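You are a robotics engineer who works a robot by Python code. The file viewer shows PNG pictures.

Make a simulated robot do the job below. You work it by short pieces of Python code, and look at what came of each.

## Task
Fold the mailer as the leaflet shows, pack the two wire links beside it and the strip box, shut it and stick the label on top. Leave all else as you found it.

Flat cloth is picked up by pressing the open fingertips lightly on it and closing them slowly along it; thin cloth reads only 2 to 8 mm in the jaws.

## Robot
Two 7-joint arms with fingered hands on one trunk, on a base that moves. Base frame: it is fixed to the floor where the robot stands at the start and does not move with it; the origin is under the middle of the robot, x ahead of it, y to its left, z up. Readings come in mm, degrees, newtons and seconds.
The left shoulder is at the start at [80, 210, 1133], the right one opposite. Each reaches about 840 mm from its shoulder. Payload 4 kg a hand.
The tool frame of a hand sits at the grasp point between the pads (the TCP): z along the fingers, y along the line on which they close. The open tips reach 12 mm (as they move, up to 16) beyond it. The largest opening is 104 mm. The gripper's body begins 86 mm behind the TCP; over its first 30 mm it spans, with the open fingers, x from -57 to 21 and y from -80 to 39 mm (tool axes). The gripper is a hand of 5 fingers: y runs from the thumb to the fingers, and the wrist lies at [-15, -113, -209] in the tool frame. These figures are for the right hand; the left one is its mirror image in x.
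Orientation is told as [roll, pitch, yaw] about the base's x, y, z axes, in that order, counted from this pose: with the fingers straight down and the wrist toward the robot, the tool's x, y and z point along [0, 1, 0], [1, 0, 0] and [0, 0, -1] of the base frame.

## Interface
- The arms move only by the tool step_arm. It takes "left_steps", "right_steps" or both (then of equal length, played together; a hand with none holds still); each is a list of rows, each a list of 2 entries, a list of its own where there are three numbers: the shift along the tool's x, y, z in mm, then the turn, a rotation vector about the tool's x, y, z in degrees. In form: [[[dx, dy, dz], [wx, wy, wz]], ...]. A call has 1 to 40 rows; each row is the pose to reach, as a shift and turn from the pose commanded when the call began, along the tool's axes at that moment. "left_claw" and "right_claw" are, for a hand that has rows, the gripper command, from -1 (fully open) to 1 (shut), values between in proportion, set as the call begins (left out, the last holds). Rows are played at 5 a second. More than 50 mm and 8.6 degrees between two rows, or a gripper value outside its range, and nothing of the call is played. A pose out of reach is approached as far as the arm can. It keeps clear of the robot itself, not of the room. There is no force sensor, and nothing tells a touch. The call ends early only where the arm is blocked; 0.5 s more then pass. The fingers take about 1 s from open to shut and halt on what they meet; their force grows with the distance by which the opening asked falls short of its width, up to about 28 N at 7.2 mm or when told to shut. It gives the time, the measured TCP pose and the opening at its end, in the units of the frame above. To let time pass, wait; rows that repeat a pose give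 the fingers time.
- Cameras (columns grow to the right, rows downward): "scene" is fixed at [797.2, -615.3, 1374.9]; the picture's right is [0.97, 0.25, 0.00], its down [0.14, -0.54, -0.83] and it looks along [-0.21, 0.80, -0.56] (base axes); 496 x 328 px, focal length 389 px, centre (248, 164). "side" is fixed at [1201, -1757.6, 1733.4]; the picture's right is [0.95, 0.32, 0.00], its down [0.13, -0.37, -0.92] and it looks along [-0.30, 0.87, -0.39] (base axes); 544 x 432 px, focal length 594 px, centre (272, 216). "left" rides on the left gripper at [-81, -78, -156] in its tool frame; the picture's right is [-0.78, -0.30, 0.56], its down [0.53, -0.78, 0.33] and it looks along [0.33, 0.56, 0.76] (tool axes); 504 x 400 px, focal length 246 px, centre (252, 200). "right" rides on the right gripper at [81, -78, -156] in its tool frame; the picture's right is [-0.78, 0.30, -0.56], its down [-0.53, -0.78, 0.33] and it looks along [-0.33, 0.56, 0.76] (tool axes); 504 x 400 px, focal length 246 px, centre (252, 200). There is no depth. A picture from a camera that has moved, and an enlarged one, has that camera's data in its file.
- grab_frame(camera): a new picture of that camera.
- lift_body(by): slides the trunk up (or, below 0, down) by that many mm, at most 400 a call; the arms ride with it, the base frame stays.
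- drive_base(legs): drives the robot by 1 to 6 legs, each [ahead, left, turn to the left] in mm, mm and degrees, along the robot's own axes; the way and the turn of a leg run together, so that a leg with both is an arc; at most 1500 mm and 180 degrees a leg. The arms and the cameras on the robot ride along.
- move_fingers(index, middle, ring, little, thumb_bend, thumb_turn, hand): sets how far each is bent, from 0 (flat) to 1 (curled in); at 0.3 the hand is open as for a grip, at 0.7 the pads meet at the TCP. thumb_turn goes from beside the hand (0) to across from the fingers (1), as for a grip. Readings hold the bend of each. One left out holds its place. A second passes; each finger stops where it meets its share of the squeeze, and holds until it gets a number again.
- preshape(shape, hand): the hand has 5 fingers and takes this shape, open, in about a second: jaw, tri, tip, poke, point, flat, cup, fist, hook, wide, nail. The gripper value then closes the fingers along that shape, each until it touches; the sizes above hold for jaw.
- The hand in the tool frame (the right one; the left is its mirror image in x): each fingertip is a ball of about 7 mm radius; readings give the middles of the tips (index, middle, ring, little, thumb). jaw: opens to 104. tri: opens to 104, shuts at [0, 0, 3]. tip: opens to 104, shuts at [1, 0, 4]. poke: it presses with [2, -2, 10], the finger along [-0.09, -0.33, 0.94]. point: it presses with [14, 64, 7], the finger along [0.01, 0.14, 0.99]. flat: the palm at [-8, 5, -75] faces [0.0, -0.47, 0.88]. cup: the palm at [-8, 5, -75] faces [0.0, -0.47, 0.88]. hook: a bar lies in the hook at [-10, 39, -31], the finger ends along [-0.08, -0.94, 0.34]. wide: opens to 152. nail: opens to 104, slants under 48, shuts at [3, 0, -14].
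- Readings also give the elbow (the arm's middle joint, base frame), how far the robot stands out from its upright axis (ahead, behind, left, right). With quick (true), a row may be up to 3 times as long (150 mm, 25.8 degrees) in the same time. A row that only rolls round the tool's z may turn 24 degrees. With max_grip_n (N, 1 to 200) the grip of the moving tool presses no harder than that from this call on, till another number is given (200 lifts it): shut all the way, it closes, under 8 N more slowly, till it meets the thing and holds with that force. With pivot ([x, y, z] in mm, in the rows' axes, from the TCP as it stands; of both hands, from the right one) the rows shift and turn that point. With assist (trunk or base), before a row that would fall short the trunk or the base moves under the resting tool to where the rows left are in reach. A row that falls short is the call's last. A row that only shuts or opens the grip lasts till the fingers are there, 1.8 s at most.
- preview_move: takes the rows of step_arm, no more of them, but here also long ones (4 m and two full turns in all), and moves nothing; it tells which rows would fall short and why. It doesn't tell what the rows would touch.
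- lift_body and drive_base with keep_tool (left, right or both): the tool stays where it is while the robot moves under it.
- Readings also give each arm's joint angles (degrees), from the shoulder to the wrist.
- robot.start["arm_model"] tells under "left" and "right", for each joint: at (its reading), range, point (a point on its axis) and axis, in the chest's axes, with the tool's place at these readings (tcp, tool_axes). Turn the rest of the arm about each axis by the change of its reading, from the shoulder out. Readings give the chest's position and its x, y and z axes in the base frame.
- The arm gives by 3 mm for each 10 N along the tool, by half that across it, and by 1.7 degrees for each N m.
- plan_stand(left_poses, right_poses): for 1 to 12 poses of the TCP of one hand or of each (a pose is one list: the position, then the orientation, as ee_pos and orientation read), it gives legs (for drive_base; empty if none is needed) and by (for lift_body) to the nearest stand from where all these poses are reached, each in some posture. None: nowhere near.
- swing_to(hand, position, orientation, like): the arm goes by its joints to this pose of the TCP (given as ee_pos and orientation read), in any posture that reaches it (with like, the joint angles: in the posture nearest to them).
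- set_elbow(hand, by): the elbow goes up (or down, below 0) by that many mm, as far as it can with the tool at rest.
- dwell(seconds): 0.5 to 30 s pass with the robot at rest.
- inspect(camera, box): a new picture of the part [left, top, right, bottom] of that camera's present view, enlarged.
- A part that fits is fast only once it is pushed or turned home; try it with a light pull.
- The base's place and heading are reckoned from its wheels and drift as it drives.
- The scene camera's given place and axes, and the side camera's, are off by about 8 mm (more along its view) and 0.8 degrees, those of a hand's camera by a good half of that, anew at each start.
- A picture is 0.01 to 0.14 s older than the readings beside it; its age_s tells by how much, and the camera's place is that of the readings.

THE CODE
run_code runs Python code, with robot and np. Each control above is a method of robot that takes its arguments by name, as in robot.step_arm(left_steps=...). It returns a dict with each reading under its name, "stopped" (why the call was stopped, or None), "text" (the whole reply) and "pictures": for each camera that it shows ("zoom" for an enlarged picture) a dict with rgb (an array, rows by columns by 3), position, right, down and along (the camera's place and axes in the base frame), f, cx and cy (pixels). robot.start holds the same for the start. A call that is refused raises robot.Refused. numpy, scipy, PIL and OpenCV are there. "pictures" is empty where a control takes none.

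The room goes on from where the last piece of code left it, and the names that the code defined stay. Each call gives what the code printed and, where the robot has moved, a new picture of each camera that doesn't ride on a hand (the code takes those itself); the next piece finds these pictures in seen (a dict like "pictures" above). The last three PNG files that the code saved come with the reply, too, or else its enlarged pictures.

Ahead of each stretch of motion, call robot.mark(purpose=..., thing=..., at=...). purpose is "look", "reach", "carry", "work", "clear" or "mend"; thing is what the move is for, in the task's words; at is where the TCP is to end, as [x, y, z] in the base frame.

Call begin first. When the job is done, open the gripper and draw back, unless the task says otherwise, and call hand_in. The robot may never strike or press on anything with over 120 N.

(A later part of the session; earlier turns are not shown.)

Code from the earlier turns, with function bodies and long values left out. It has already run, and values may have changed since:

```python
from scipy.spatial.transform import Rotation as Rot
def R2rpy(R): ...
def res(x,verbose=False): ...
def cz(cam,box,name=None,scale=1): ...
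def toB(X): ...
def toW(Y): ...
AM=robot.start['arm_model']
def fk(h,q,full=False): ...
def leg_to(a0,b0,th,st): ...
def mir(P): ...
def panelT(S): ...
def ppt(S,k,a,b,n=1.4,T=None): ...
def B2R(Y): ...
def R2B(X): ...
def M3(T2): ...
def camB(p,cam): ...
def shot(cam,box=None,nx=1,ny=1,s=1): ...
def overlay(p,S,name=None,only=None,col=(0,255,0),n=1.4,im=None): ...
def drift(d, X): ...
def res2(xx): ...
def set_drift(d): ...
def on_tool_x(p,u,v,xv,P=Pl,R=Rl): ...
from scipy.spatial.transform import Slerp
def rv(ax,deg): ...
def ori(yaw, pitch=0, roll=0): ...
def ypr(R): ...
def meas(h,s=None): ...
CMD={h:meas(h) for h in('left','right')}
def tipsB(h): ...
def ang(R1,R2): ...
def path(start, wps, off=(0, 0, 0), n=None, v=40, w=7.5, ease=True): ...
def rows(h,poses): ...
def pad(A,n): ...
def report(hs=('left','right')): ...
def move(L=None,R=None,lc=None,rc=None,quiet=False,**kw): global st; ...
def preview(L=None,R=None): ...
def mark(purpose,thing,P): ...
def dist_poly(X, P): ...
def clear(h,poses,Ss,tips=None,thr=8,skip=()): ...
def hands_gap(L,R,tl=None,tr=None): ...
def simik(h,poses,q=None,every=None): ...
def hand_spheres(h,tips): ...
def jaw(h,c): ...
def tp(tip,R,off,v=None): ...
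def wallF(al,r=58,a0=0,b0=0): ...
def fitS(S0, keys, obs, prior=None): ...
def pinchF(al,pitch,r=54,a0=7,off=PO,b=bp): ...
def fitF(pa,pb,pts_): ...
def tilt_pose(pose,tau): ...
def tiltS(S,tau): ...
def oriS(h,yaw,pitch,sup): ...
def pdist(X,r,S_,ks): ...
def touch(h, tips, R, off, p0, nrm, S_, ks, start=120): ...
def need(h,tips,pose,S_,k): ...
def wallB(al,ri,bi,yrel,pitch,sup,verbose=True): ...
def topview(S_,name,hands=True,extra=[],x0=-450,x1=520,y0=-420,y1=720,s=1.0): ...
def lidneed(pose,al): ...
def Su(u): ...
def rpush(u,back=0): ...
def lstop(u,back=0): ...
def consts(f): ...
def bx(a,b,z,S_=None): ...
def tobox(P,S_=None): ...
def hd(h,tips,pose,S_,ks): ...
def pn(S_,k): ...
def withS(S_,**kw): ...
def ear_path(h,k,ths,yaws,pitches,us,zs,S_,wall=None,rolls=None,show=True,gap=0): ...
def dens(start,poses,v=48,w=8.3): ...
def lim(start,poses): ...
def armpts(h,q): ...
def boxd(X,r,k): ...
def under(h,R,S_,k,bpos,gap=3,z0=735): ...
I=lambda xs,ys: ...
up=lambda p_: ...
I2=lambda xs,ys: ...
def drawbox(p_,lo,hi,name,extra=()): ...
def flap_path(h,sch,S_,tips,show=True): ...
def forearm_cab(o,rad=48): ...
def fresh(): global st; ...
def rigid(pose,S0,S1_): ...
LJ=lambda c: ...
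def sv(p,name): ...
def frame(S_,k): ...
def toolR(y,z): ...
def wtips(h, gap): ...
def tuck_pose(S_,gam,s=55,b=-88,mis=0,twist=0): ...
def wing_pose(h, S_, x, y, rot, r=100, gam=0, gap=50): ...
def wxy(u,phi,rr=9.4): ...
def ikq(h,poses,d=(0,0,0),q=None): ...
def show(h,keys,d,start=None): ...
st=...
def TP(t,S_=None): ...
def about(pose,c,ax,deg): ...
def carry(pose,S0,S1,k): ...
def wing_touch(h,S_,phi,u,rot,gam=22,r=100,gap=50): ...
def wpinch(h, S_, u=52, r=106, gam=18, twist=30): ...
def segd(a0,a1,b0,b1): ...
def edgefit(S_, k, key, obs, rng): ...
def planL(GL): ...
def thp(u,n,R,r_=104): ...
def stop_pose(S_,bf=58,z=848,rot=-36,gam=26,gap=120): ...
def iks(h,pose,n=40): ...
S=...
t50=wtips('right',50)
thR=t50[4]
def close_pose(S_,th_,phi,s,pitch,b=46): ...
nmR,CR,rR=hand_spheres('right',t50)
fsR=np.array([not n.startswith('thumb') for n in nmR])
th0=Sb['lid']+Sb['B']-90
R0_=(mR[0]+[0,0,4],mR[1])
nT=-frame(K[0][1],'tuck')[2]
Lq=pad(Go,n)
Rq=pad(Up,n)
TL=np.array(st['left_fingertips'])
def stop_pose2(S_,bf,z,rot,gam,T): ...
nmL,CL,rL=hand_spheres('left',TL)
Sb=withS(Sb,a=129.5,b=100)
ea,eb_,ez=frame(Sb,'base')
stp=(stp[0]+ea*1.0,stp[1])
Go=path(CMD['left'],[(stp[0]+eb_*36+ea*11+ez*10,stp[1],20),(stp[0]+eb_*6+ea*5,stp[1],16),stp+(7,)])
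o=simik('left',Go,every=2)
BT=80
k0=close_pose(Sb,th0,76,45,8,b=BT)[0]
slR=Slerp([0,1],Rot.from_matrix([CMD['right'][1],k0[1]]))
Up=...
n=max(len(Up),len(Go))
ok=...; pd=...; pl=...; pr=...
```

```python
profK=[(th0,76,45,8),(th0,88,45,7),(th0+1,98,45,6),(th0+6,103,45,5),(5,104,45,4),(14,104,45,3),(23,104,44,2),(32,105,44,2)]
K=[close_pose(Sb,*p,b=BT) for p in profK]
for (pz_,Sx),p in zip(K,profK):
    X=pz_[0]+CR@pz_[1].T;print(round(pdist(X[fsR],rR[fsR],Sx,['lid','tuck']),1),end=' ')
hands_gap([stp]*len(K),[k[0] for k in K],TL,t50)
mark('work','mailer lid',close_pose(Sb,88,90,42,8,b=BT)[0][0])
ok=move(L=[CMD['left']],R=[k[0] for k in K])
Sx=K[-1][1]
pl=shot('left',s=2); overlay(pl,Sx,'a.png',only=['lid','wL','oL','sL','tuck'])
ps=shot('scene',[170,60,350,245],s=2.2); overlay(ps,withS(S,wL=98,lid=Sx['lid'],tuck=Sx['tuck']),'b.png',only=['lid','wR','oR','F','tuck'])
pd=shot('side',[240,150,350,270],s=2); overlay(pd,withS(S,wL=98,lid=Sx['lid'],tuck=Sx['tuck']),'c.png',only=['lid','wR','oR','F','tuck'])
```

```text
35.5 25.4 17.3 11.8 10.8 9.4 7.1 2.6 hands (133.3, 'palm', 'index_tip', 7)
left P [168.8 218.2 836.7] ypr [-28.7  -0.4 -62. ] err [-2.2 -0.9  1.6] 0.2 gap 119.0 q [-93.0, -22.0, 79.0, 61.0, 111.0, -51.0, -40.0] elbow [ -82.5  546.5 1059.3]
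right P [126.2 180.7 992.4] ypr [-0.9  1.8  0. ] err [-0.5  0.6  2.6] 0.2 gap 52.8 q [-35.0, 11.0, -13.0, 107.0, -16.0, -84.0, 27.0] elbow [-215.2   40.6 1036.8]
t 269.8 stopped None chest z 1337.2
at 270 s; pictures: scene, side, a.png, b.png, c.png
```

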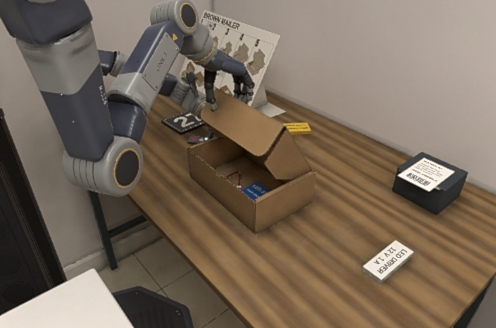

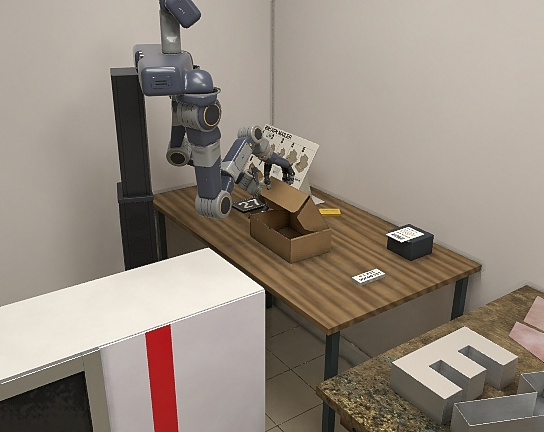

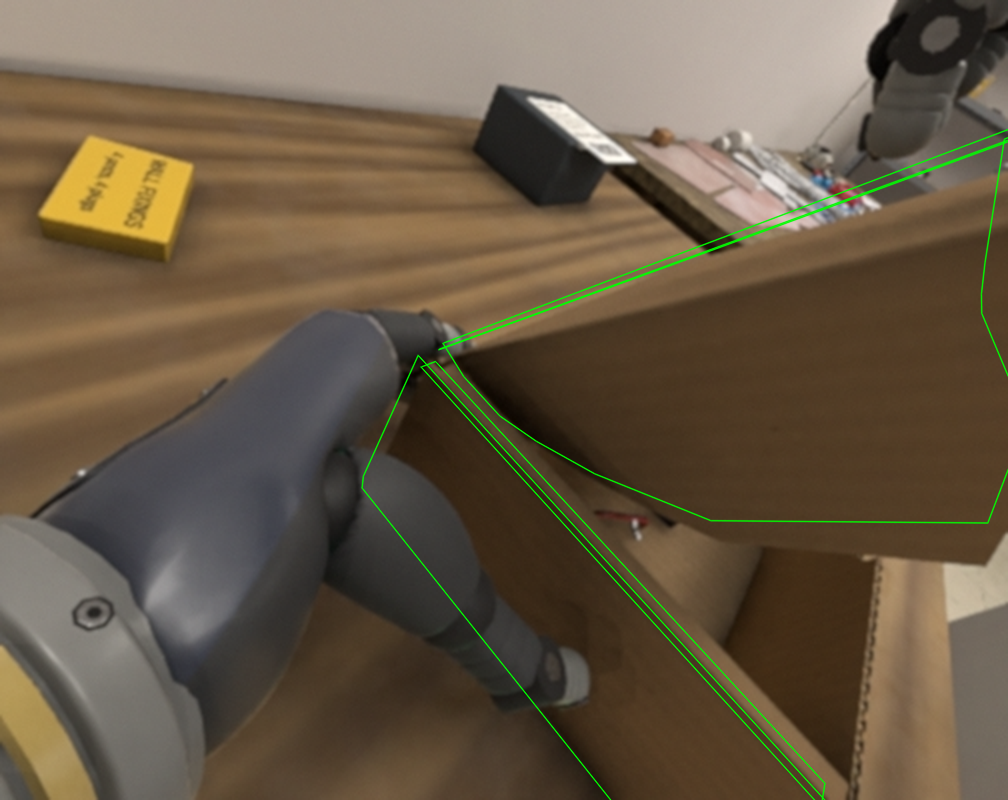

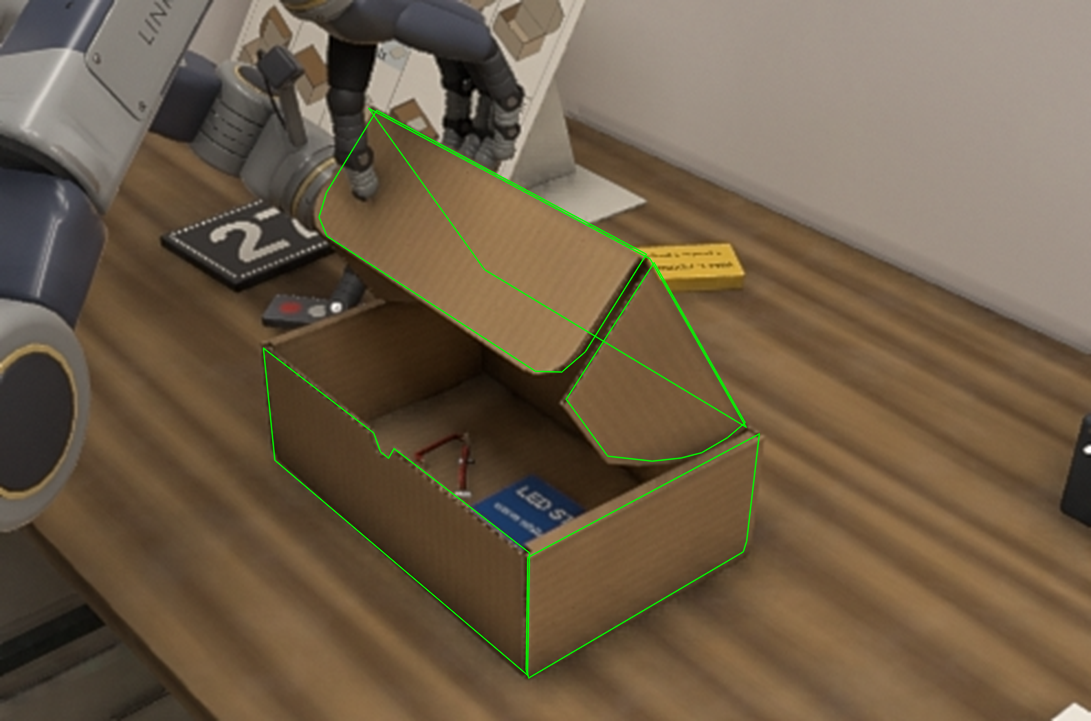

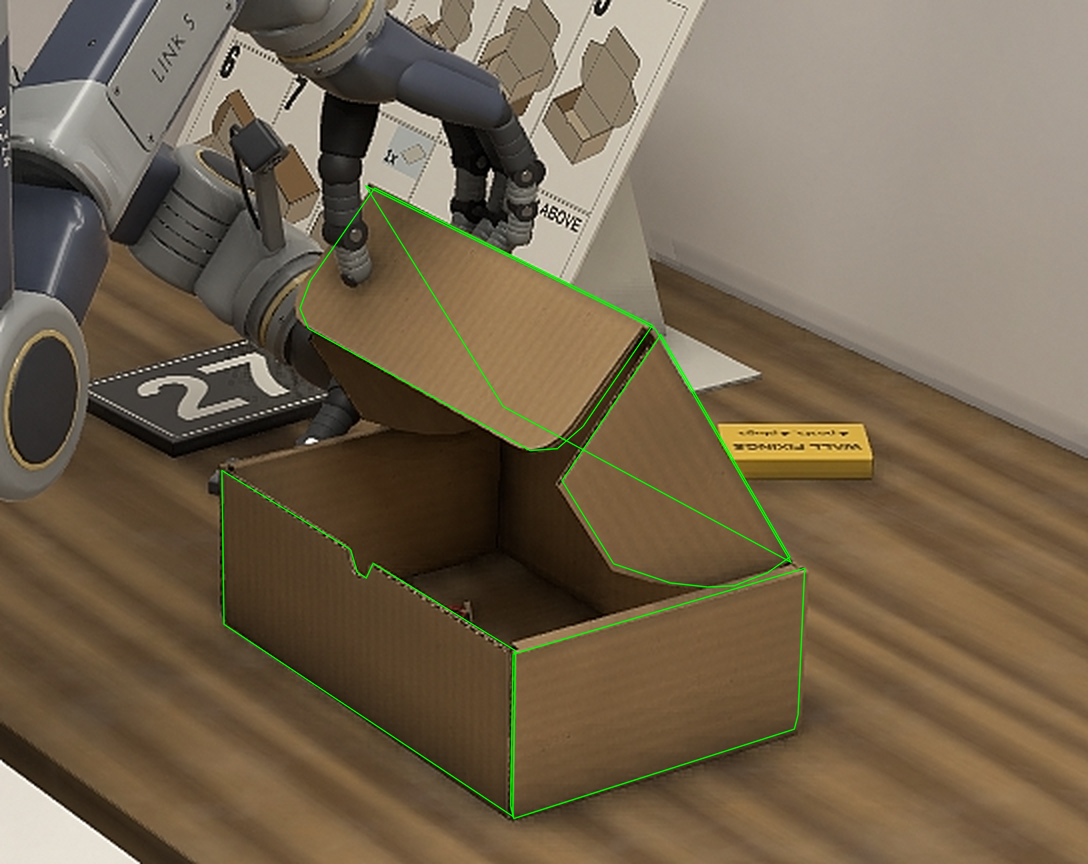

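```python
profK2=[(40,106,44,3),(47,107,43,10),(53,108,43,16),(58,108.5,43,21)]
K2=[close_pose(Sb,*p,b=BT) for p in profK2]
for (pz_,Sx),p in zip(K2,profK2):
    X=pz_[0]+CR@pz_[1].T;tip=tobox(ppt(Sx,'tuck',422,0,-1.4),Sb);print(round(pdist(X[fsR],rR[fsR],Sx,['lid','tuck']),1),np.round(tip))
hands_gap([stp]*len(K2),[k[0] for k in K2],TL,t50);o=simik('right',[k[0] for k in K2])
ok=move(L=[CMD['left']],R=[k[0] for k in K2])
Sx=K2[-1][1]
pr=shot('right',s=2); overlay(pr,Sx,'a.png',only=['lid','F','tuck'])
ps=shot('scene',[180,110,330,240],s=2.2); overlay(ps,withS(S,wL=98,lid=Sx['lid'],tuck=Sx['tuck']),'b.png',only=['lid','wR','oR','F','tuck'])
pd=shot('side',[242,180,340,270],s=2); overlay(pd,withS(S,wL=98,lid=Sx['lid'],tuck=Sx['tuck']),'c.png',only=['lid','wR','oR','F','tuck'])
```

```text
-1.9 [-65.  -0. 932.]
-0.9 [-70.  -0. 912.]
-0.8 [-73.  -0. 895.]
-0.7 [-73.   0. 881.]
hands (108.2, 'thumb_tip', 'thumb_tip', 3)
right 0 q [-35.0, 6.0, -14.0, 108.0, -18.0, -78.0, 29.0] elb [-243.7   32.9 1037.1] wr [ -12.3  167.3 1174.2] e 0.0
right 1 q [-36.0, -3.0, -15.0, 109.0, -26.0, -67.0, 34.0] elb [-286.4   19.9 1038.8] wr [ -46.7  167.8 1144.1] e 0.0
right 2 q [-37.0, -9.0, -16.0, 109.0, -35.0, -56.0, 41.0] elb [-318.7    9.  1044.6] wr [ -73.4  168.2 1114.4] e 0.0
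right 3 q [-38.0, -14.0, -17.0, 107.0, -45.0, -49.0, 50.0] elb [-340.4    1.2 1050.9] wr [ -93.3  168.5 1087.8] e 0.0
left P [169.8 217.9 836.1] ypr [-28.7  -0.4 -62. ] err [-1.1 -1.3  1. ] 0.2 gap 119.3 q [-93.0, -22.0, 79.0, 61.0, 111.0, -51.0, -40.0] elbow [ -82.5  546.5 1059.3]
right P [ 87.3 179.6 935.4] ypr [-1.3 20.7 -0.2] err [-0.6 -1.   2.3] 0.5 gap 50.2 q [-38.0, -14.0, -18.0, 107.0, -45.0, -50.0, 50.0] elbow [-337.3   -0.4 1051.8]
t 271.3 stopped None chest z 1337.2
at 271 s; pictures: scene, side, a.png, b.png, c.png
```

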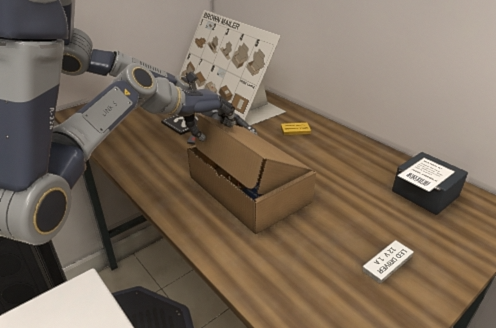

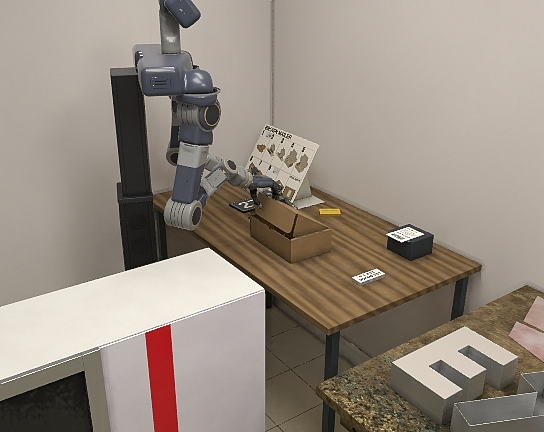

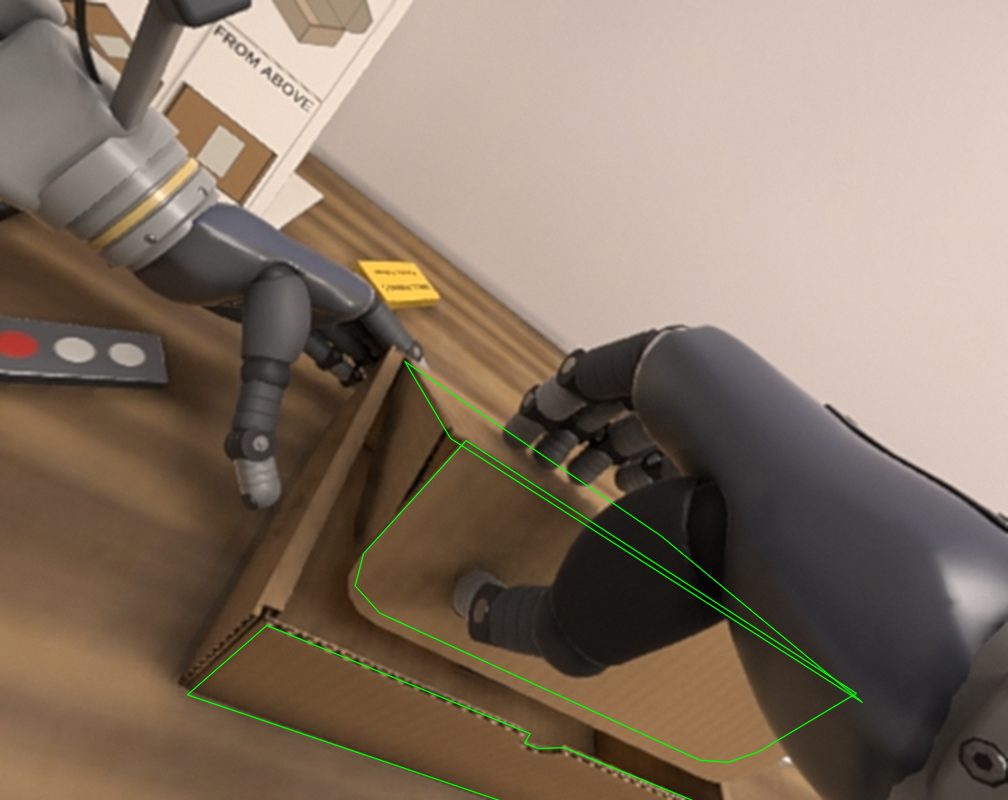

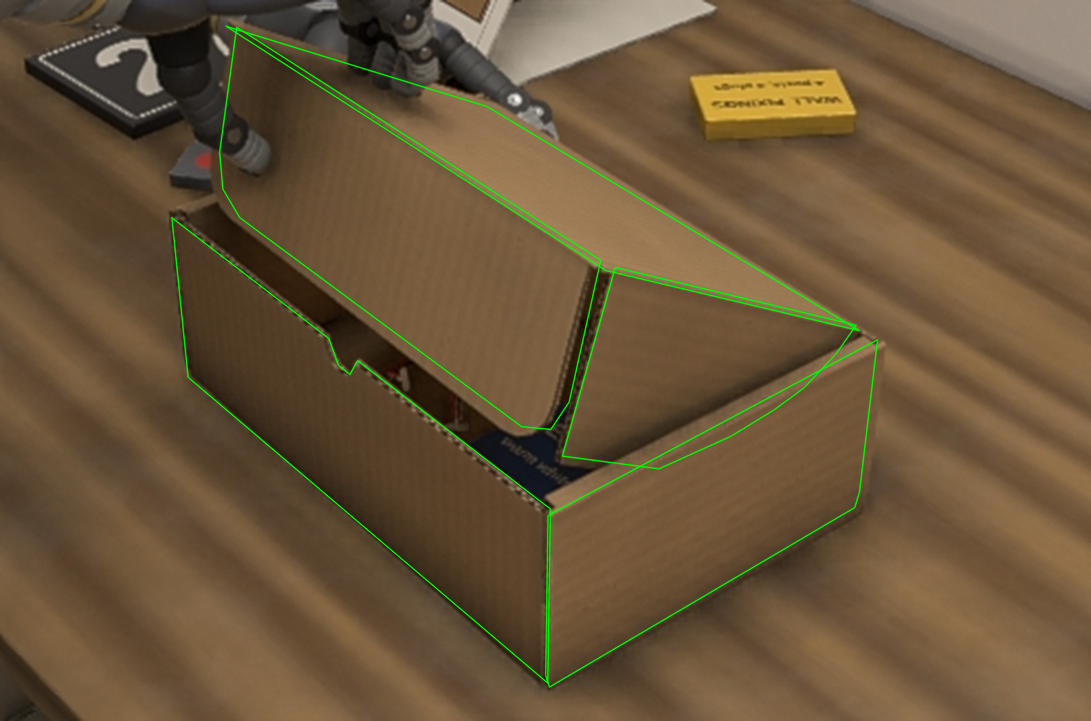

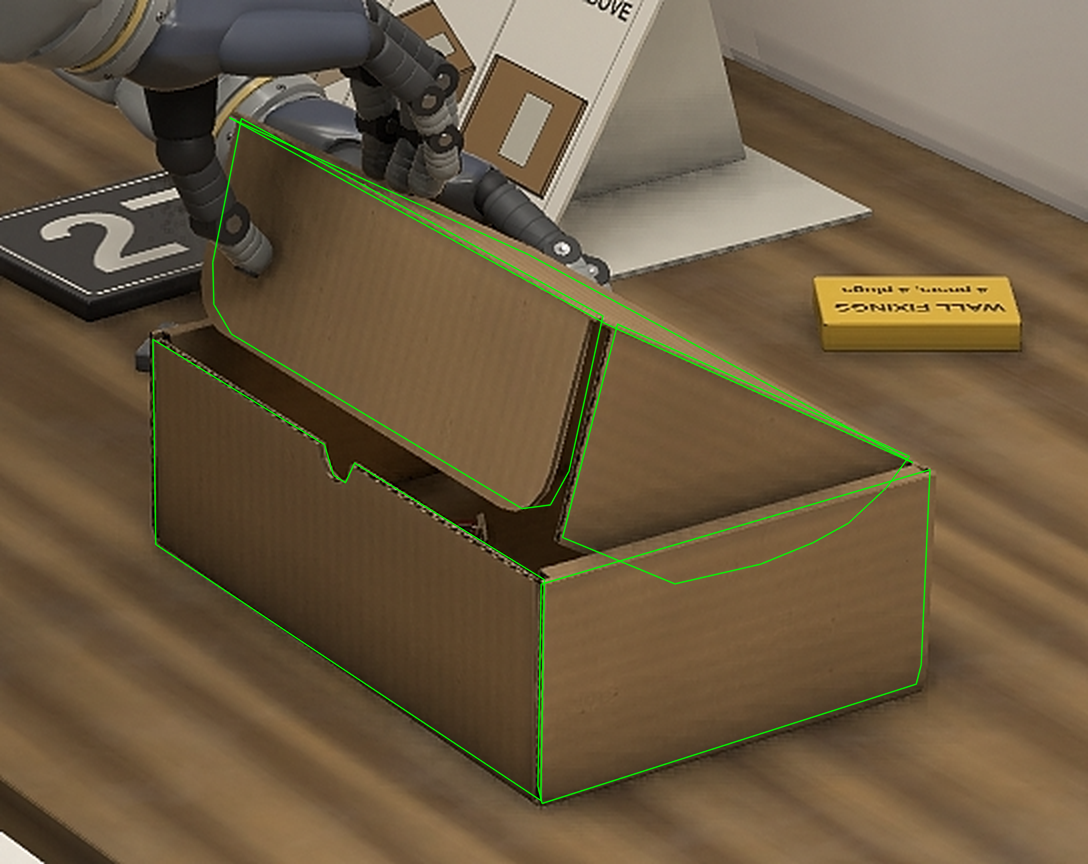

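```python
Sx=K2[-1][1];Tl=panelT(Sx)['lid'];fm=(CMD['right'][0]+CMD['right'][1]@t50[1]-Tl[1])@Tl[0];print(fm-[174.3,0,0])
def press_pose(th_,pitch,dr=0):
    Sx=withS(Sb,lid=th_+90-Sb['B']);R=ori(Sb['yaw'],pitch)
    return (ppt(Sx,'lid',fm[0]+dr,fm[1],fm[2])-R@t50[1],R),Sx
pfP=[(62,25,0),(66,29,0),(70.5,28,0),(75,21,.8),(80,13,1.6),(85,7,2.4),(88.5,4,3),(90.5,3,3)]
KP=[press_pose(*p) for p in pfP]
for (pz_,Sx),p in zip(KP,pfP):
    X=pz_[0]+CR@pz_[1].T;tt=pz_[0]+pz_[1]@thR;Tl=panelT(Sx)['lid'];q=(tt-Tl[1])@Tl[0]-[342,0,0]
    phi=np.degrees(np.arctan2(q[2],q[0])+np.arcsin(9.4/np.hypot(q[0],q[2])));tip=tobox(ppt(withS(Sx,tuck=phi),'tuck',422,0,-1.4),Sb)
    print(p,'phi allowed',round(phi),'tip',np.round(tip[[0,2]]),'thumb',np.round(tobox(tt,Sb)),'clr F',round(pdist(X,rR,Sx,['F']),1))
rows_=dens(CMD['right'],[k[0] for k in KP]);o=simik('right',rows_);print(len(rows_))
```

```text
[122.9  69.   -7.7]
(62, 25, 0) phi allowed 108 tip [-74. 869.] thumb [-76.  80. 907.] clr F 31.6
(66, 29, 0) phi allowed 109 tip [-73. 858.] thumb [-78.  80. 896.] clr F 19.8
(70.5, 28, 0) phi allowed 104 tip [-79. 846.] thumb [-83.  80. 888.] clr F 11.3
(75, 21, 0.8) phi allowed 90 tip [-95. 836.] thumb [-90.  80. 886.] clr F 9.7
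(80, 13, 1.6) phi allowed 67 tip [-121.  832.] thumb [-96.  80. 885.] clr F 10.2
(85, 7, 2.4) phi allowed 38 tip [-146.  842.] thumb [-100.   80.  881.] clr F 9.5
(88.5, 4, 3) phi allowed 18 tip [-156.  853.] thumb [-102.   80.  877.] clr F 8.4
(90.5, 3, 3) phi allowed 9 tip [-158.  856.] thumb [-102.   80.  873.] clr F 7.5
right 0 q [-38.0, -17.0, -18.0, 104.0, -55.0, -43.0, 60.0] elb [-353.8   -3.8 1056. ] wr [-107.7  168.8 1065.5] e 0.0
right 2 q [-37.0, -19.0, -19.0, 100.0, -66.0, -39.0, 71.0] elb [-365.4   -6.9 1060.8] wr [-122.7  169.  1037.4] e 0.0
right 4 q [-36.0, -14.0, -18.0, 104.0, -38.0, -51.0, 47.0] elb [-341.6    2.7 1051.3] wr [ -91.8  168.5 1073.4] e 0.0
right 6 q [-36.0, -10.0, -17.0, 103.0, -27.0, -60.0, 39.0] elb [-319.8   10.6 1044.8] wr [ -66.5  168.1 1082.8] e 0.0
right 7 q [-35.0, -9.0, -17.0, 102.0, -26.0, -60.0, 38.0] elb [-317.3   11.5 1044.2] wr [ -63.3  168.1 1081.2] e 0.0
8
at 271 s; pictures: none, as the robot has not moved
```

```python
ok=move(L=[CMD['left']],R=rows_)
Sx=withS(S,wL=98,lid=90+90-S['B'],tuck=89)
pr=shot('right',s=2); sv(pr,'a.png')
ps=shot('scene',[180,110,330,240],s=2.2); sv(ps,'b.png')
pd=shot('side',[242,180,340,270],s=2); overlay(pd,Sx,'c.png',only=['lid'],n=-1.4)
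print(np.round([tobox(t,Sb) for t in tipsB('right')],1))
```

```text
left P [169.6 217.8 836. ] ypr [-28.7  -0.4 -62. ] err [-1.4 -1.3  0.9] 0.2 gap 118.6 q [-93.0, -22.0, 78.0, 61.0, 111.0, -51.0, -40.0] elbow [ -85.2  546.6 1060.6]
right P [ 60.6 180.8 879.5] ypr [-1.1  2.9  0. ] err [-0.6 -0.3  1.4] 0.3 gap 49.2 q [-36.0, -9.0, -17.0, 103.0, -26.0, -61.0, 39.0] elbow [-321.4   11.2 1042.5]
t 273.3 stopped None chest z 1337.0
[[ -37.3   85.2  875.9]
 [ -39.6   68.9  876.6]
 [ -37.3   52.2  880.7]
 [ -36.2   36.8  893.6]
 [-101.4   79.8  874.7]]
at 273 s; pictures: scene, side, a.png, b.png, c.png
```

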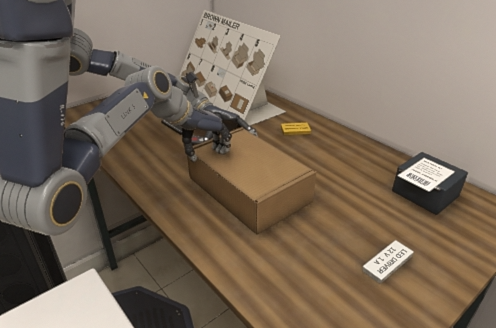

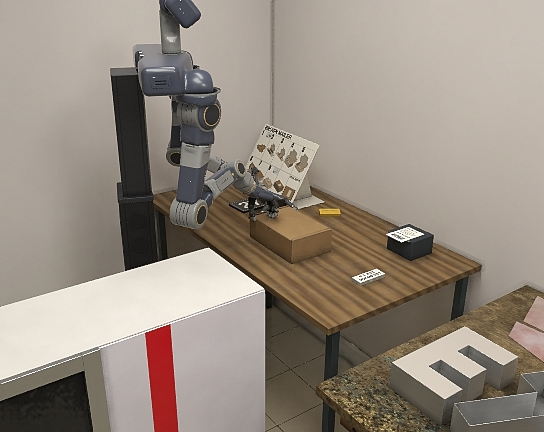

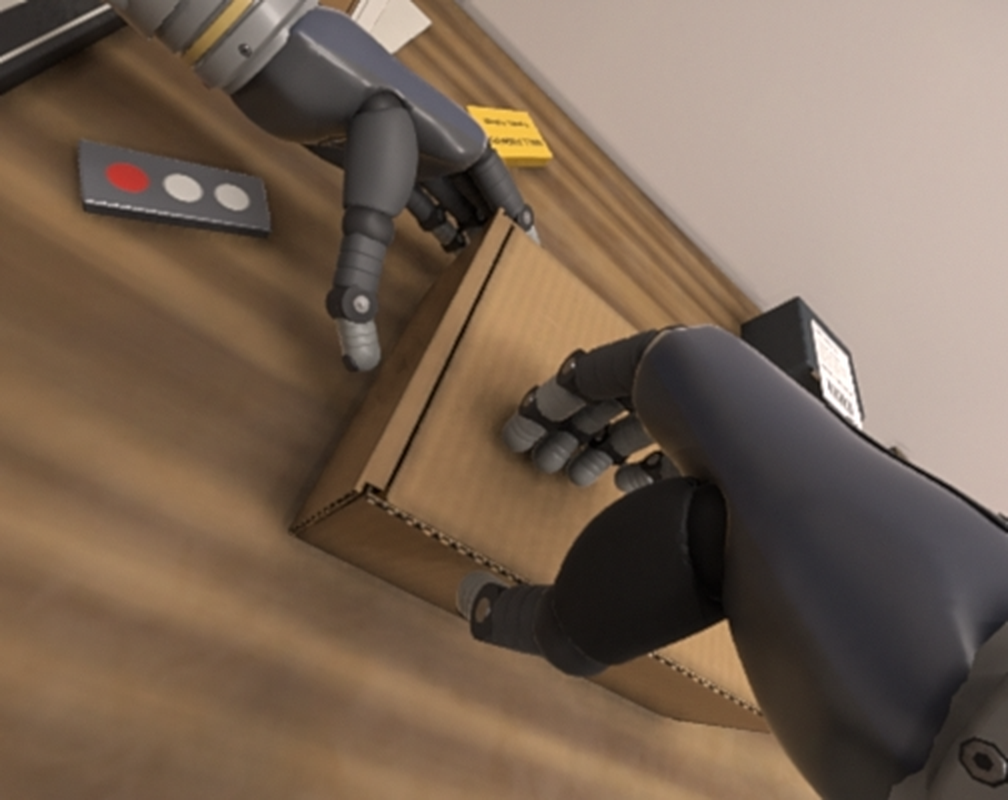

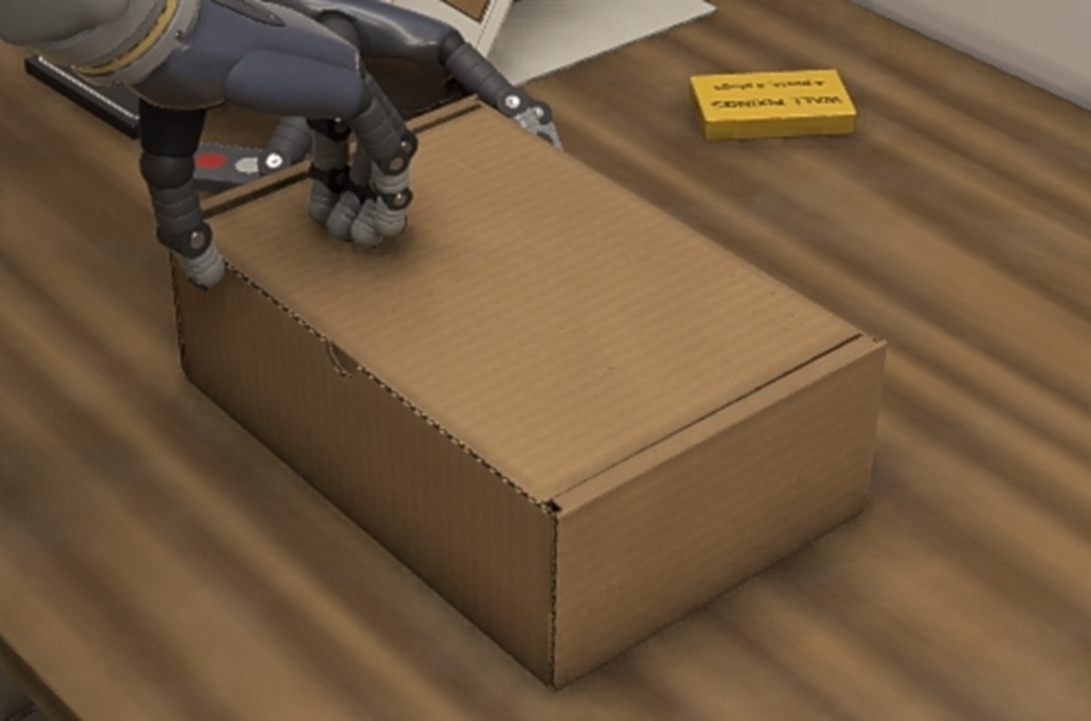

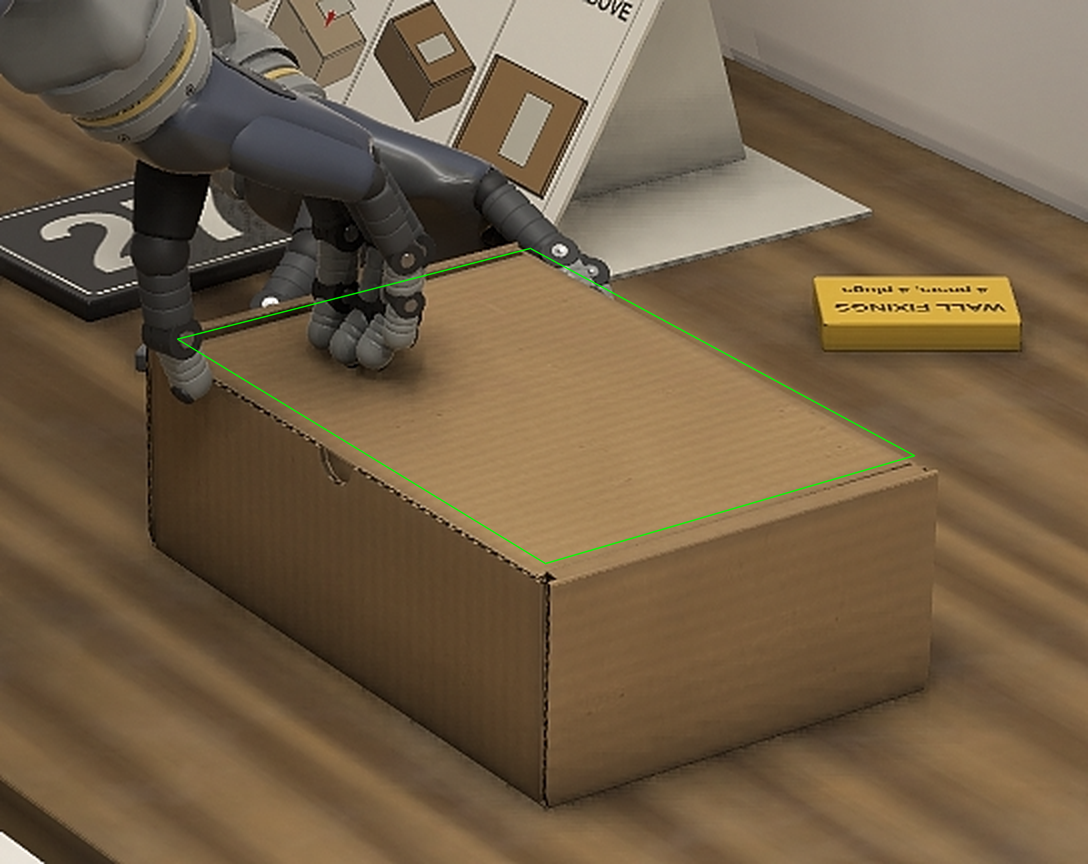

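```python
c0=CMD['right']
A=[(c0[0]+[0,0,4],c0[1]),(c0[0]+[0,-2,16],rv([0,1,0],-3)@c0[1]),(c0[0]+[4,-14,42],rv([0,1,0],-8)@c0[1])]
mark('clear','mailer lid',A[-1][0])
ok=move(L=[CMD['left']],R=A)
pd=shot('side',[242,195,340,270],s=2); sv(pd,'a.png')
pr=shot('right',s=2); sv(pr,'b.png')
zl=shot('side',[286,176,304,200],s=1.5); sv(zl,'c.png'); print(zl['rgb'].shape)
```

```text
left P [169.6 217.7 836.1] ypr [-28.7  -0.4 -62. ] err [-1.4 -1.5  1. ] 0.2 gap 118.5 q [-93.0, -22.0, 79.0, 61.0, 111.0, -51.0, -40.0] elbow [ -79.9  545.3 1059.9]
right P [ 64.4 166.  920.2] ypr [-1.3 10.9  0.2] err [-0.8 -1.1  0.1] 0.4 gap 49.3 q [-36.0, -14.0, -16.0, 110.0, -32.0, -57.0, 39.0] elbow [-342.9    3.3 1051.2]
t 274.3 stopped None chest z 1336.3
(648, 816, 3)
at 274 s; pictures: scene, side, a.png, b.png, c.png
```

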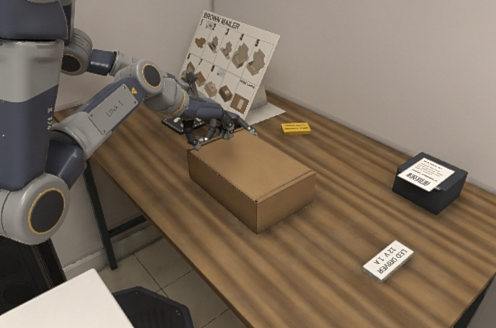

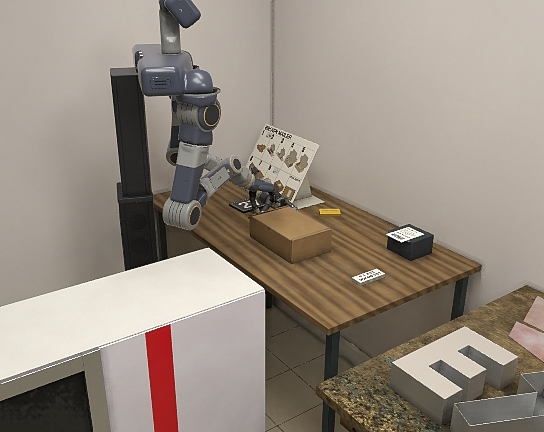

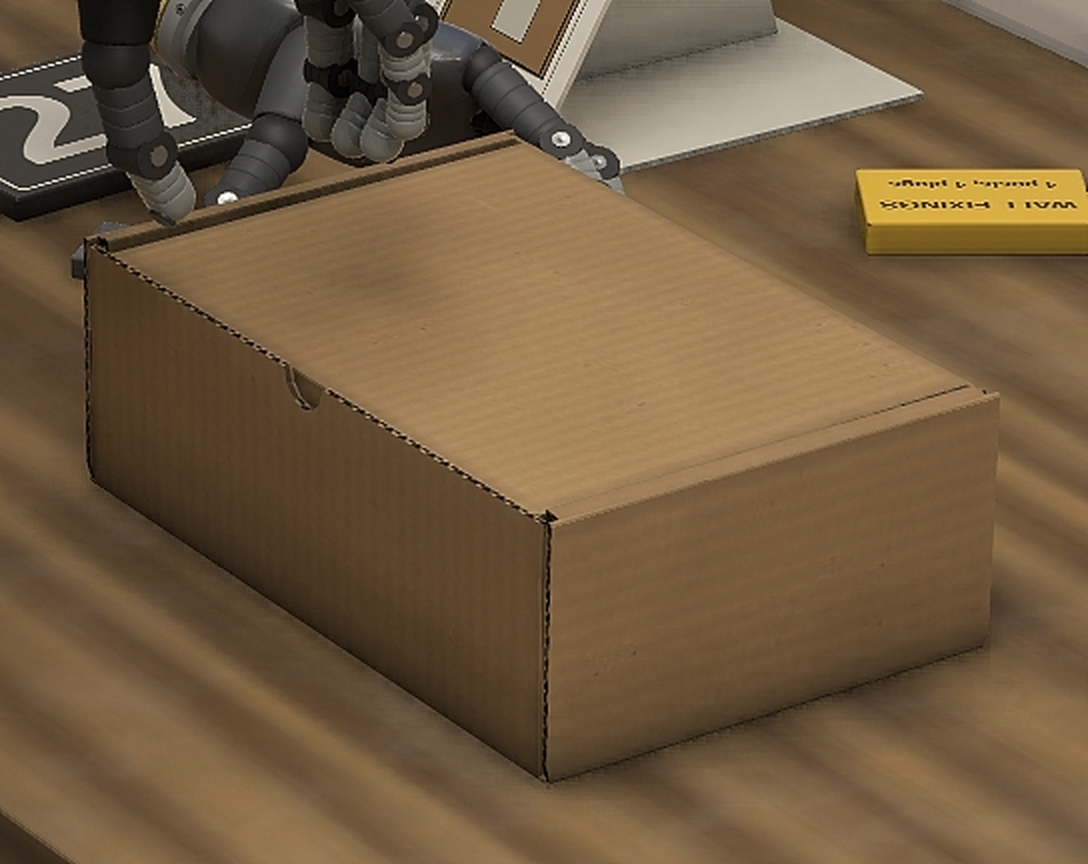

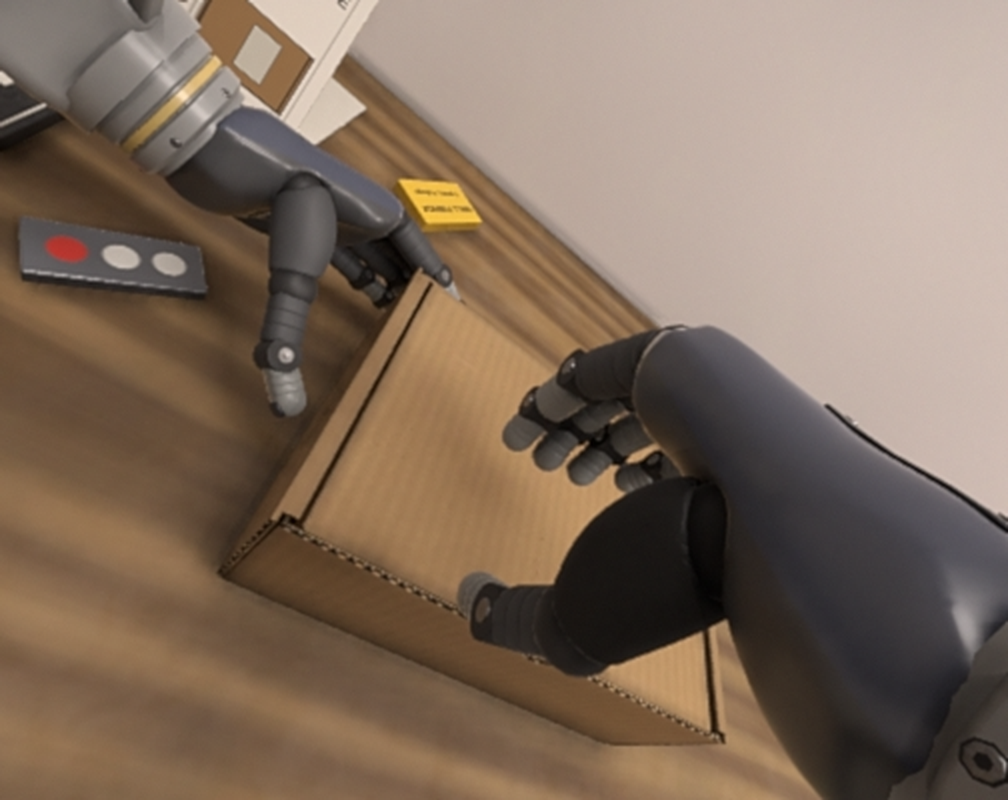

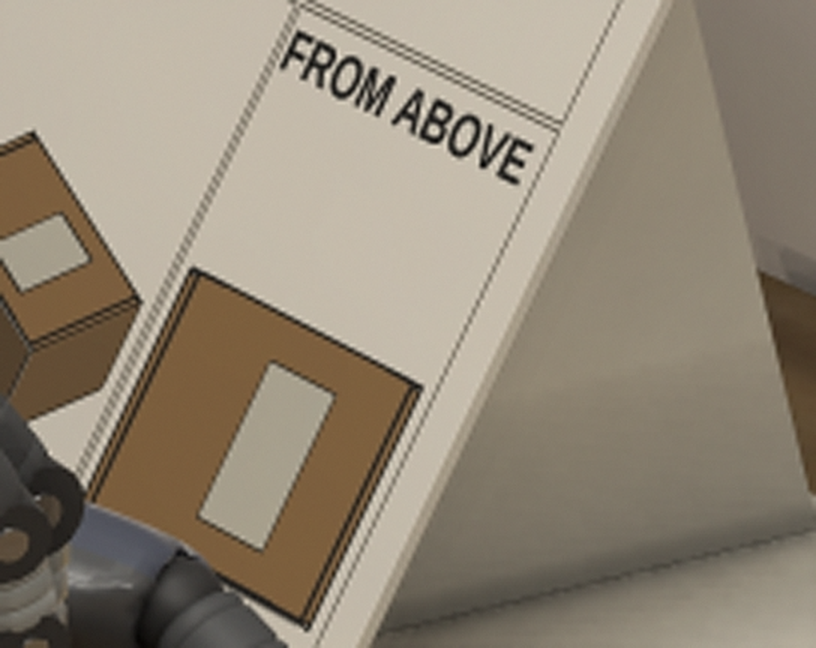

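```python
S=fitS(withS(S,lid=91.5,tuck=89,B=89),['a','b','yaw'],[(pd,'oR',-88,-221,551,524),(pd,'base',-86.5,-133.5,548,779),(pd,'oR',88,-221,998,396),(pd,'base',86.5,-133.5,985,644),(pd,'base',-86.5,133.5,94,480),(pd,'F',-174.2,130,96,243)])
Sb=withS(S,a=S['a']+1,b=S['b']+1.5,wL=98)
DZ=-95
Rlab=ori(-8,58); Plab=np.array([376.,-190,855.5])
slR=Slerp([0,1],Rot.from_matrix([CMD['right'][1],Rlab]))
Rmid=(np.array([190.,-70,1025]),slR(0.8).as_matrix())
Rp1=path(CMD['right'],[(np.array([100.,70,975]),slR(0.3).as_matrix()),Rmid],v=42)
RLw=ori(-55,22)
Lwait=(bx(20,150,1030,Sb),RLw)
ea,eb_,ez=frame(Sb,'base');cL=CMD['left'];slL=Slerp([0,1],Rot.from_matrix([cL[1],RLw]))
Lp1=path(cL,[(cL[0]+ea*8+eb_*14+ez*8,cL[1],16),(cL[0]+ea*10+eb_*48+ez*70,slL(0.25).as_matrix(),35),Lwait],v=35)
print(len(Rp1),len(Lp1),ang(cL[1],RLw))
clear('left',Lp1,Sb,tips=TL,thr=20);clear('right',Rp1,Sb,thr=30)
oL=simik('left',Lp1,every=3);oR=simik('right',Rp1,every=3)
n=max(len(Lp1),len(Rp1));hands_gap(pad(Lp1,n),pad(Rp1,n))
d=(0,0,DZ)
def chain(h,start,keys,q):
    cur=start
    for nm_,ps_ in keys:
        pp=path(cur,ps_);o=ikq(h,pp,d,q);q=o[-1][0];cur=pp[-1];Q=np.array([x[0] for x in o]);rg_=np.array(AM[h]['range']);m=np.minimum(Q-rg_[:,0],rg_[:,1]-Q).min(0)
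        print(h,nm_,len(pp),np.round(q).astype(int).tolist(),'elb',np.round(o[-1][1]).tolist(),'wr',np.round(o[-1][2]).tolist(),'marg',int(m.min()),'j',m.argmin()+1,round(max(x[3] for x in o),3))
Rput=ori(Sb['yaw']-8,55);Pput=bx(-42,-19,892,Sb)
chain('right',(Rmid[0]+d,Rmid[1]),[('label',[(Plab+[-45,0,5],Rlab),(Plab,Rlab)]),('lift',[(Plab+[-10,0,90],Rlab)]),('over',[(Pput+[0,0,55],Rput)]),('put',[(Pput,Rput)]),('back',[(Pput+[-60,0,15],Rput)])],oR[-1][0])
Ppress=bx(32,-12,880,Sb)
chain('left',(Lwait[0]+d,RLw),[('press',[(Ppress,RLw)]),('front',[(bx(-35,-12,880,Sb),RLw)])],oL[-1][0])
hands_gap([(Ppress,RLw)],[(Pput,Rput)],wtips('left',2),wtips('right',2))
clear('right',[(Plab+[-45,0,5],Rlab),(Plab,Rlab)],Sb,tips=wtips('right',36),thr=40);clear('right',[(Pput,Rput)],Sb,tips=wtips('right',2),thr=40)
```

```text
{'a': 128.4, 'b': 96.3, 'yaw': -1.0, 'F': 90, 'B': 89, 'lid': 91.5, 'wL': 105.2, 'eBL': 89.6, 'eFL': 90.0, 'eBR': 90, 'eFR': 90, 'oR': 90, 'sR': 90, 'iR': 90, 'oL': 90, 'sL': 90, 'iL': 90, 'dz': 0, 'roll': 0, 'wR': 94.9, 'tuck': 89} res [5.6, 2.1, 0.6, 2.9, 5.3, 2.6]
7 10 65.32204648682757
left near: {'B': (8.9, 'index_tip', 0), 'lid': (10.4, 'index_tip', 1), 'wL': (12.4, 'index_tip', 1), 'eBL': (14.1, 'index_tip', 1), 'oL': (14.9, 'index', 1), 'sL': (15.9, 'index_tip', 1), 'iL': (15.7, 'index_tip', 1)}
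right near: {}
left 0 q [-95.0, -24.0, 81.0, 60.0, 112.0, -53.0, -40.0] elb [ -76.9  551.6 1063.9] wr [172.1 453.9 926.6] e 0.0
left 3 q [-78.0, -36.0, 67.0, 88.0, 99.0, -46.0, -32.0] elb [-104.1  610.7 1096.6] wr [ 156.4  472.  1039.2] e 0.0
left 6 q [-76.0, -45.0, 62.0, 110.0, 76.0, -36.0, -20.0] elb [-104.9  648.9 1131. ] wr [ 117.   446.2 1126.4] e 0.0
left 9 q [-72.0, -43.0, 56.0, 127.0, 40.0, -39.0, -7.0] elb [-119.3  641.4 1123.3] wr [  59.   406.5 1181.5] e 0.0
right 0 q [-34.0, -18.0, -11.0, 114.0, -30.0, -50.0, 34.0] elb [-362.5    3.6 1057.5] wr [ -91.7  122.5 1111.8] e 0.0
right 3 q [-34.0, -22.0, 11.0, 116.0, -14.0, -27.0, 18.0] elb [-382.9    6.9 1065.9] wr [ -86.5   30.7 1110.6] e 0.0
right 6 q [-64.0, -18.0, 53.0, 102.0, 16.0, -5.0, -3.0] elb [-340.3  -26.9 1054.9] wr [ -42.1  -57.8 1078.4] e 0.0
hands (150.8, 'thumb_tip', 'index_tip', 0)
right label 7 [-107, -66, 108, 43, 164, 39, -172] elb [-277.0, -7.0, 945.0] wr [18.0, -64.0, 924.0] marg 0 j 1 1.254
right lift 3 [-107, -58, 61, 67, -97, -35, 166] elb [-289.0, -240.0, 1124.0] wr [6.0, -209.0, 1074.0] marg 0 j 1 5.551
right over 10 [-71, -32, 9, 114, -94, -52, 102] elb [-370.0, -101.0, 999.0] wr [-149.0, 102.0, 974.0] marg 0 j 1 1.102
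right put 2 [-73, -31, 9, 102, -101, -55, 114] elb [-360.0, -99.0, 994.0] wr [-149.0, 102.0, 919.0] marg 34 j 1 0.0
right back 2 [-72, -39, -1, 108, -103, -65, 114] elb [-381.0, -129.0, 1023.0] wr [-209.0, 102.0, 934.0] marg 26 j 2 0.0
left press 5 [-86, -3, 58, 105, 10, -45, -8] elb [-120.0, 461.0, 943.0] wr [68.0, 244.0, 1032.0] marg 21 j 1 0.0
left front 2 [-89, -15, 42, 112, -9, -44, 21] elb [-94.0, 520.0, 955.0] wr [1.0, 245.0, 1032.0] marg 17 j 1 0.001
hands (37.1, 'cam', 'palm', 0)
right near: {'lid': (33.6, 'cam', 1), 'wR': (32.2, 'cam', 1), 'eBR': (24.5, 'cam', 1), 'oR': (20.7, 'cam', 1), 'sR': (22.1, 'cam', 1), 'iR': (27.7, 'cam', 1), 'B': (26.3, 'cam', 1), 'disp': (12.8, 'middle_tip', 1)}
right near: {'F': (17.5, 'thumb', 0), 'lid': (5.9, 'thumb_tip', 0), 'tuck': (17.2, 'thumb', 0)}
at 274 s; pictures: none, as the robot has not moved
```

```python
Rlab=ori(-4,57)
for p1_,p2_,y2 in ((14,22,-4),(16,30,-10),(18,35,-15)):
    Rmid=(np.array([250.,-110,1030]),ori(y2,p2_))
    Rp1=path(CMD['right'],[(np.array([150.,70,975]),ori(y2/3,p1_)),Rmid],v=44)
    oR=ikq('right',Rp1);print(p2_,len(Rp1),[np.round(x[0][:3]).astype(int).tolist() for x in oR[::2]],np.round(oR[-1][0]))
    chain('right',(Rmid[0]+d,Rmid[1]),[('pre',[(Plab+[-45,0,5],Rlab)]),('label',[(Plab,Rlab)]),('lift',[(Plab+[-10,0,90],Rlab)]),('over',[(Pput+[0,0,55],Rput)]),('put',[(Pput,Rput)]),('back',[(Pput+[-60,0,15],Rput)])],oR[-1][0])
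clear('right',path((Rmid[0]+d,Rmid[1]),[(Plab+[-45,0,5],Rlab),(Plab,Rlab)]),Sb,tips=wtips('right',36),thr=50)
clear('right',[(Rmid[0]+d,Rmid[1])],Sb,tips=jaw('right',-1),thr=50)
```

```text
22 9 [[-34, -12, -11], [-29, -5, -1], [-22, 3, 6], [-15, 11, 12], [-8, 20, 16]] [ -8.  20.  16.  93.  19. -59. -27.]
right pre 5 [3, 30, 21, 40, 113, -42, -129] elb [-131.0, -11.0, 972.0] wr [93.0, -188.0, 879.0] marg 38 j 4 0.001
right label 2 [4, 41, 24, 21, 116, -44, -141] elb [-84.0, -33.0, 1004.0] wr [138.0, -188.0, 874.0] marg 19 j 4 0.0
right lift 3 [4, 33, 12, 51, 102, -31, -109] elb [-121.0, -20.0, 978.0] wr [128.0, -188.0, 964.0] marg 32 j 4 0.0
right over 10 [28, -48, -30, 114, 131, -23, -156] elb [-420.0, 203.0, 1055.0] wr [-149.0, 102.0, 974.0] marg 16 j 7 0.001
right put 2 [33, -46, -28, 102, 134, -33, -159] elb [-400.0, 210.0, 1045.0] wr [-149.0, 102.0, 919.0] marg 13 j 7 0.0
right back 2 [27, -56, -18, 108, 135, -40, -158] elb [-438.0, 219.0, 1090.0] wr [-209.0, 102.0, 934.0] marg 9 j 2 0.0
30 9 [[-34, -12, -11], [-29, -6, -2], [-24, 0, 5], [-17, 6, 11], [-10, 14, 15]] [-10.  14.  15.  95.  17. -44. -21.]
right pre 4 [7, 29, 13, 40, 119, -40, -131] elb [-138.0, -19.0, 970.0] wr [93.0, -188.0, 879.0] marg 38 j 4 0.0
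right label 2 [6, 41, 16, 21, 123, -43, -142] elb [-89.0, -39.0, 1002.0] wr [138.0, -188.0, 874.0] marg 19 j 4 0.0
right lift 3 [9, 32, 3, 51, 108, -29, -111] elb [-129.0, -33.0, 977.0] wr [128.0, -188.0, 964.0] marg 32 j 4 0.0
right over 10 [31, -50, -30, 114, 126, -25, -152] elb [-414.0, 214.0, 1060.0] wr [-149.0, 102.0, 974.0] marg 16 j 2 0.001
right put 2 [36, -47, -28, 102, 129, -34, -156] elb [-393.0, 220.0, 1049.0] wr [-149.0, 102.0, 919.0] marg 16 j 7 0.0
right back 2 [30, -57, -18, 108, 131, -42, -156] elb [-429.0, 230.0, 1093.0] wr [-209.0, 102.0, 934.0] marg 9 j 2 0.0
35 9 [[-34, -12, -11], [-29, -7, -3], [-24, -2, 4], [-19, 3, 10], [-13, 10, 14]] [-13.  10.  14.  96.   9. -34. -11.]
right pre 4 [12, 29, 2, 40, 127, -38, -133] elb [-147.0, -31.0, 969.0] wr [93.0, -188.0, 879.0] marg 37 j 5 0.0
right label 2 [8, 40, 7, 21, 132, -42, -143] elb [-95.0, -47.0, 1000.0] wr [138.0, -188.0, 874.0] marg 19 j 4 0.0
right lift 3 [14, 32, -8, 51, 117, -26, -113] elb [-138.0, -49.0, 978.0] wr [128.0, -188.0, 964.0] marg 32 j 4 0.0
right over 10 [35, -52, -30, 113, 119, -28, -147] elb [-404.0, 230.0, 1068.0] wr [-149.0, 102.0, 974.0] marg 14 j 2 0.001
right put 2 [40, -49, -28, 102, 124, -37, -152] elb [-381.0, 235.0, 1056.0] wr [-149.0, 102.0, 919.0] marg 15 j 2 0.0
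right back 2 [34, -58, -17, 108, 126, -45, -152] elb [-416.0, 245.0, 1099.0] wr [-209.0, 102.0, 934.0] marg 7 j 2 0.0
right near: {'oR': (33.3, 'cam', 4), 'sR': (34.5, 'cam', 2), 'lid': (44.6, 'cam', 2), 'wR': (44.1, 'cam', 2), 'eBR': (37.2, 'cam', 4), 'iR': (40.0, 'cam', 2), 'table': (44.6, 'thumb_tip', 4), 'disp': (12.5, 'middle_tip', 4), 'B': (39.9, 'cam', 4), 'driver': (47.2, 'wrist', 4)}
right near: {}
at 274 s; pictures: none, as the robot has not moved
```

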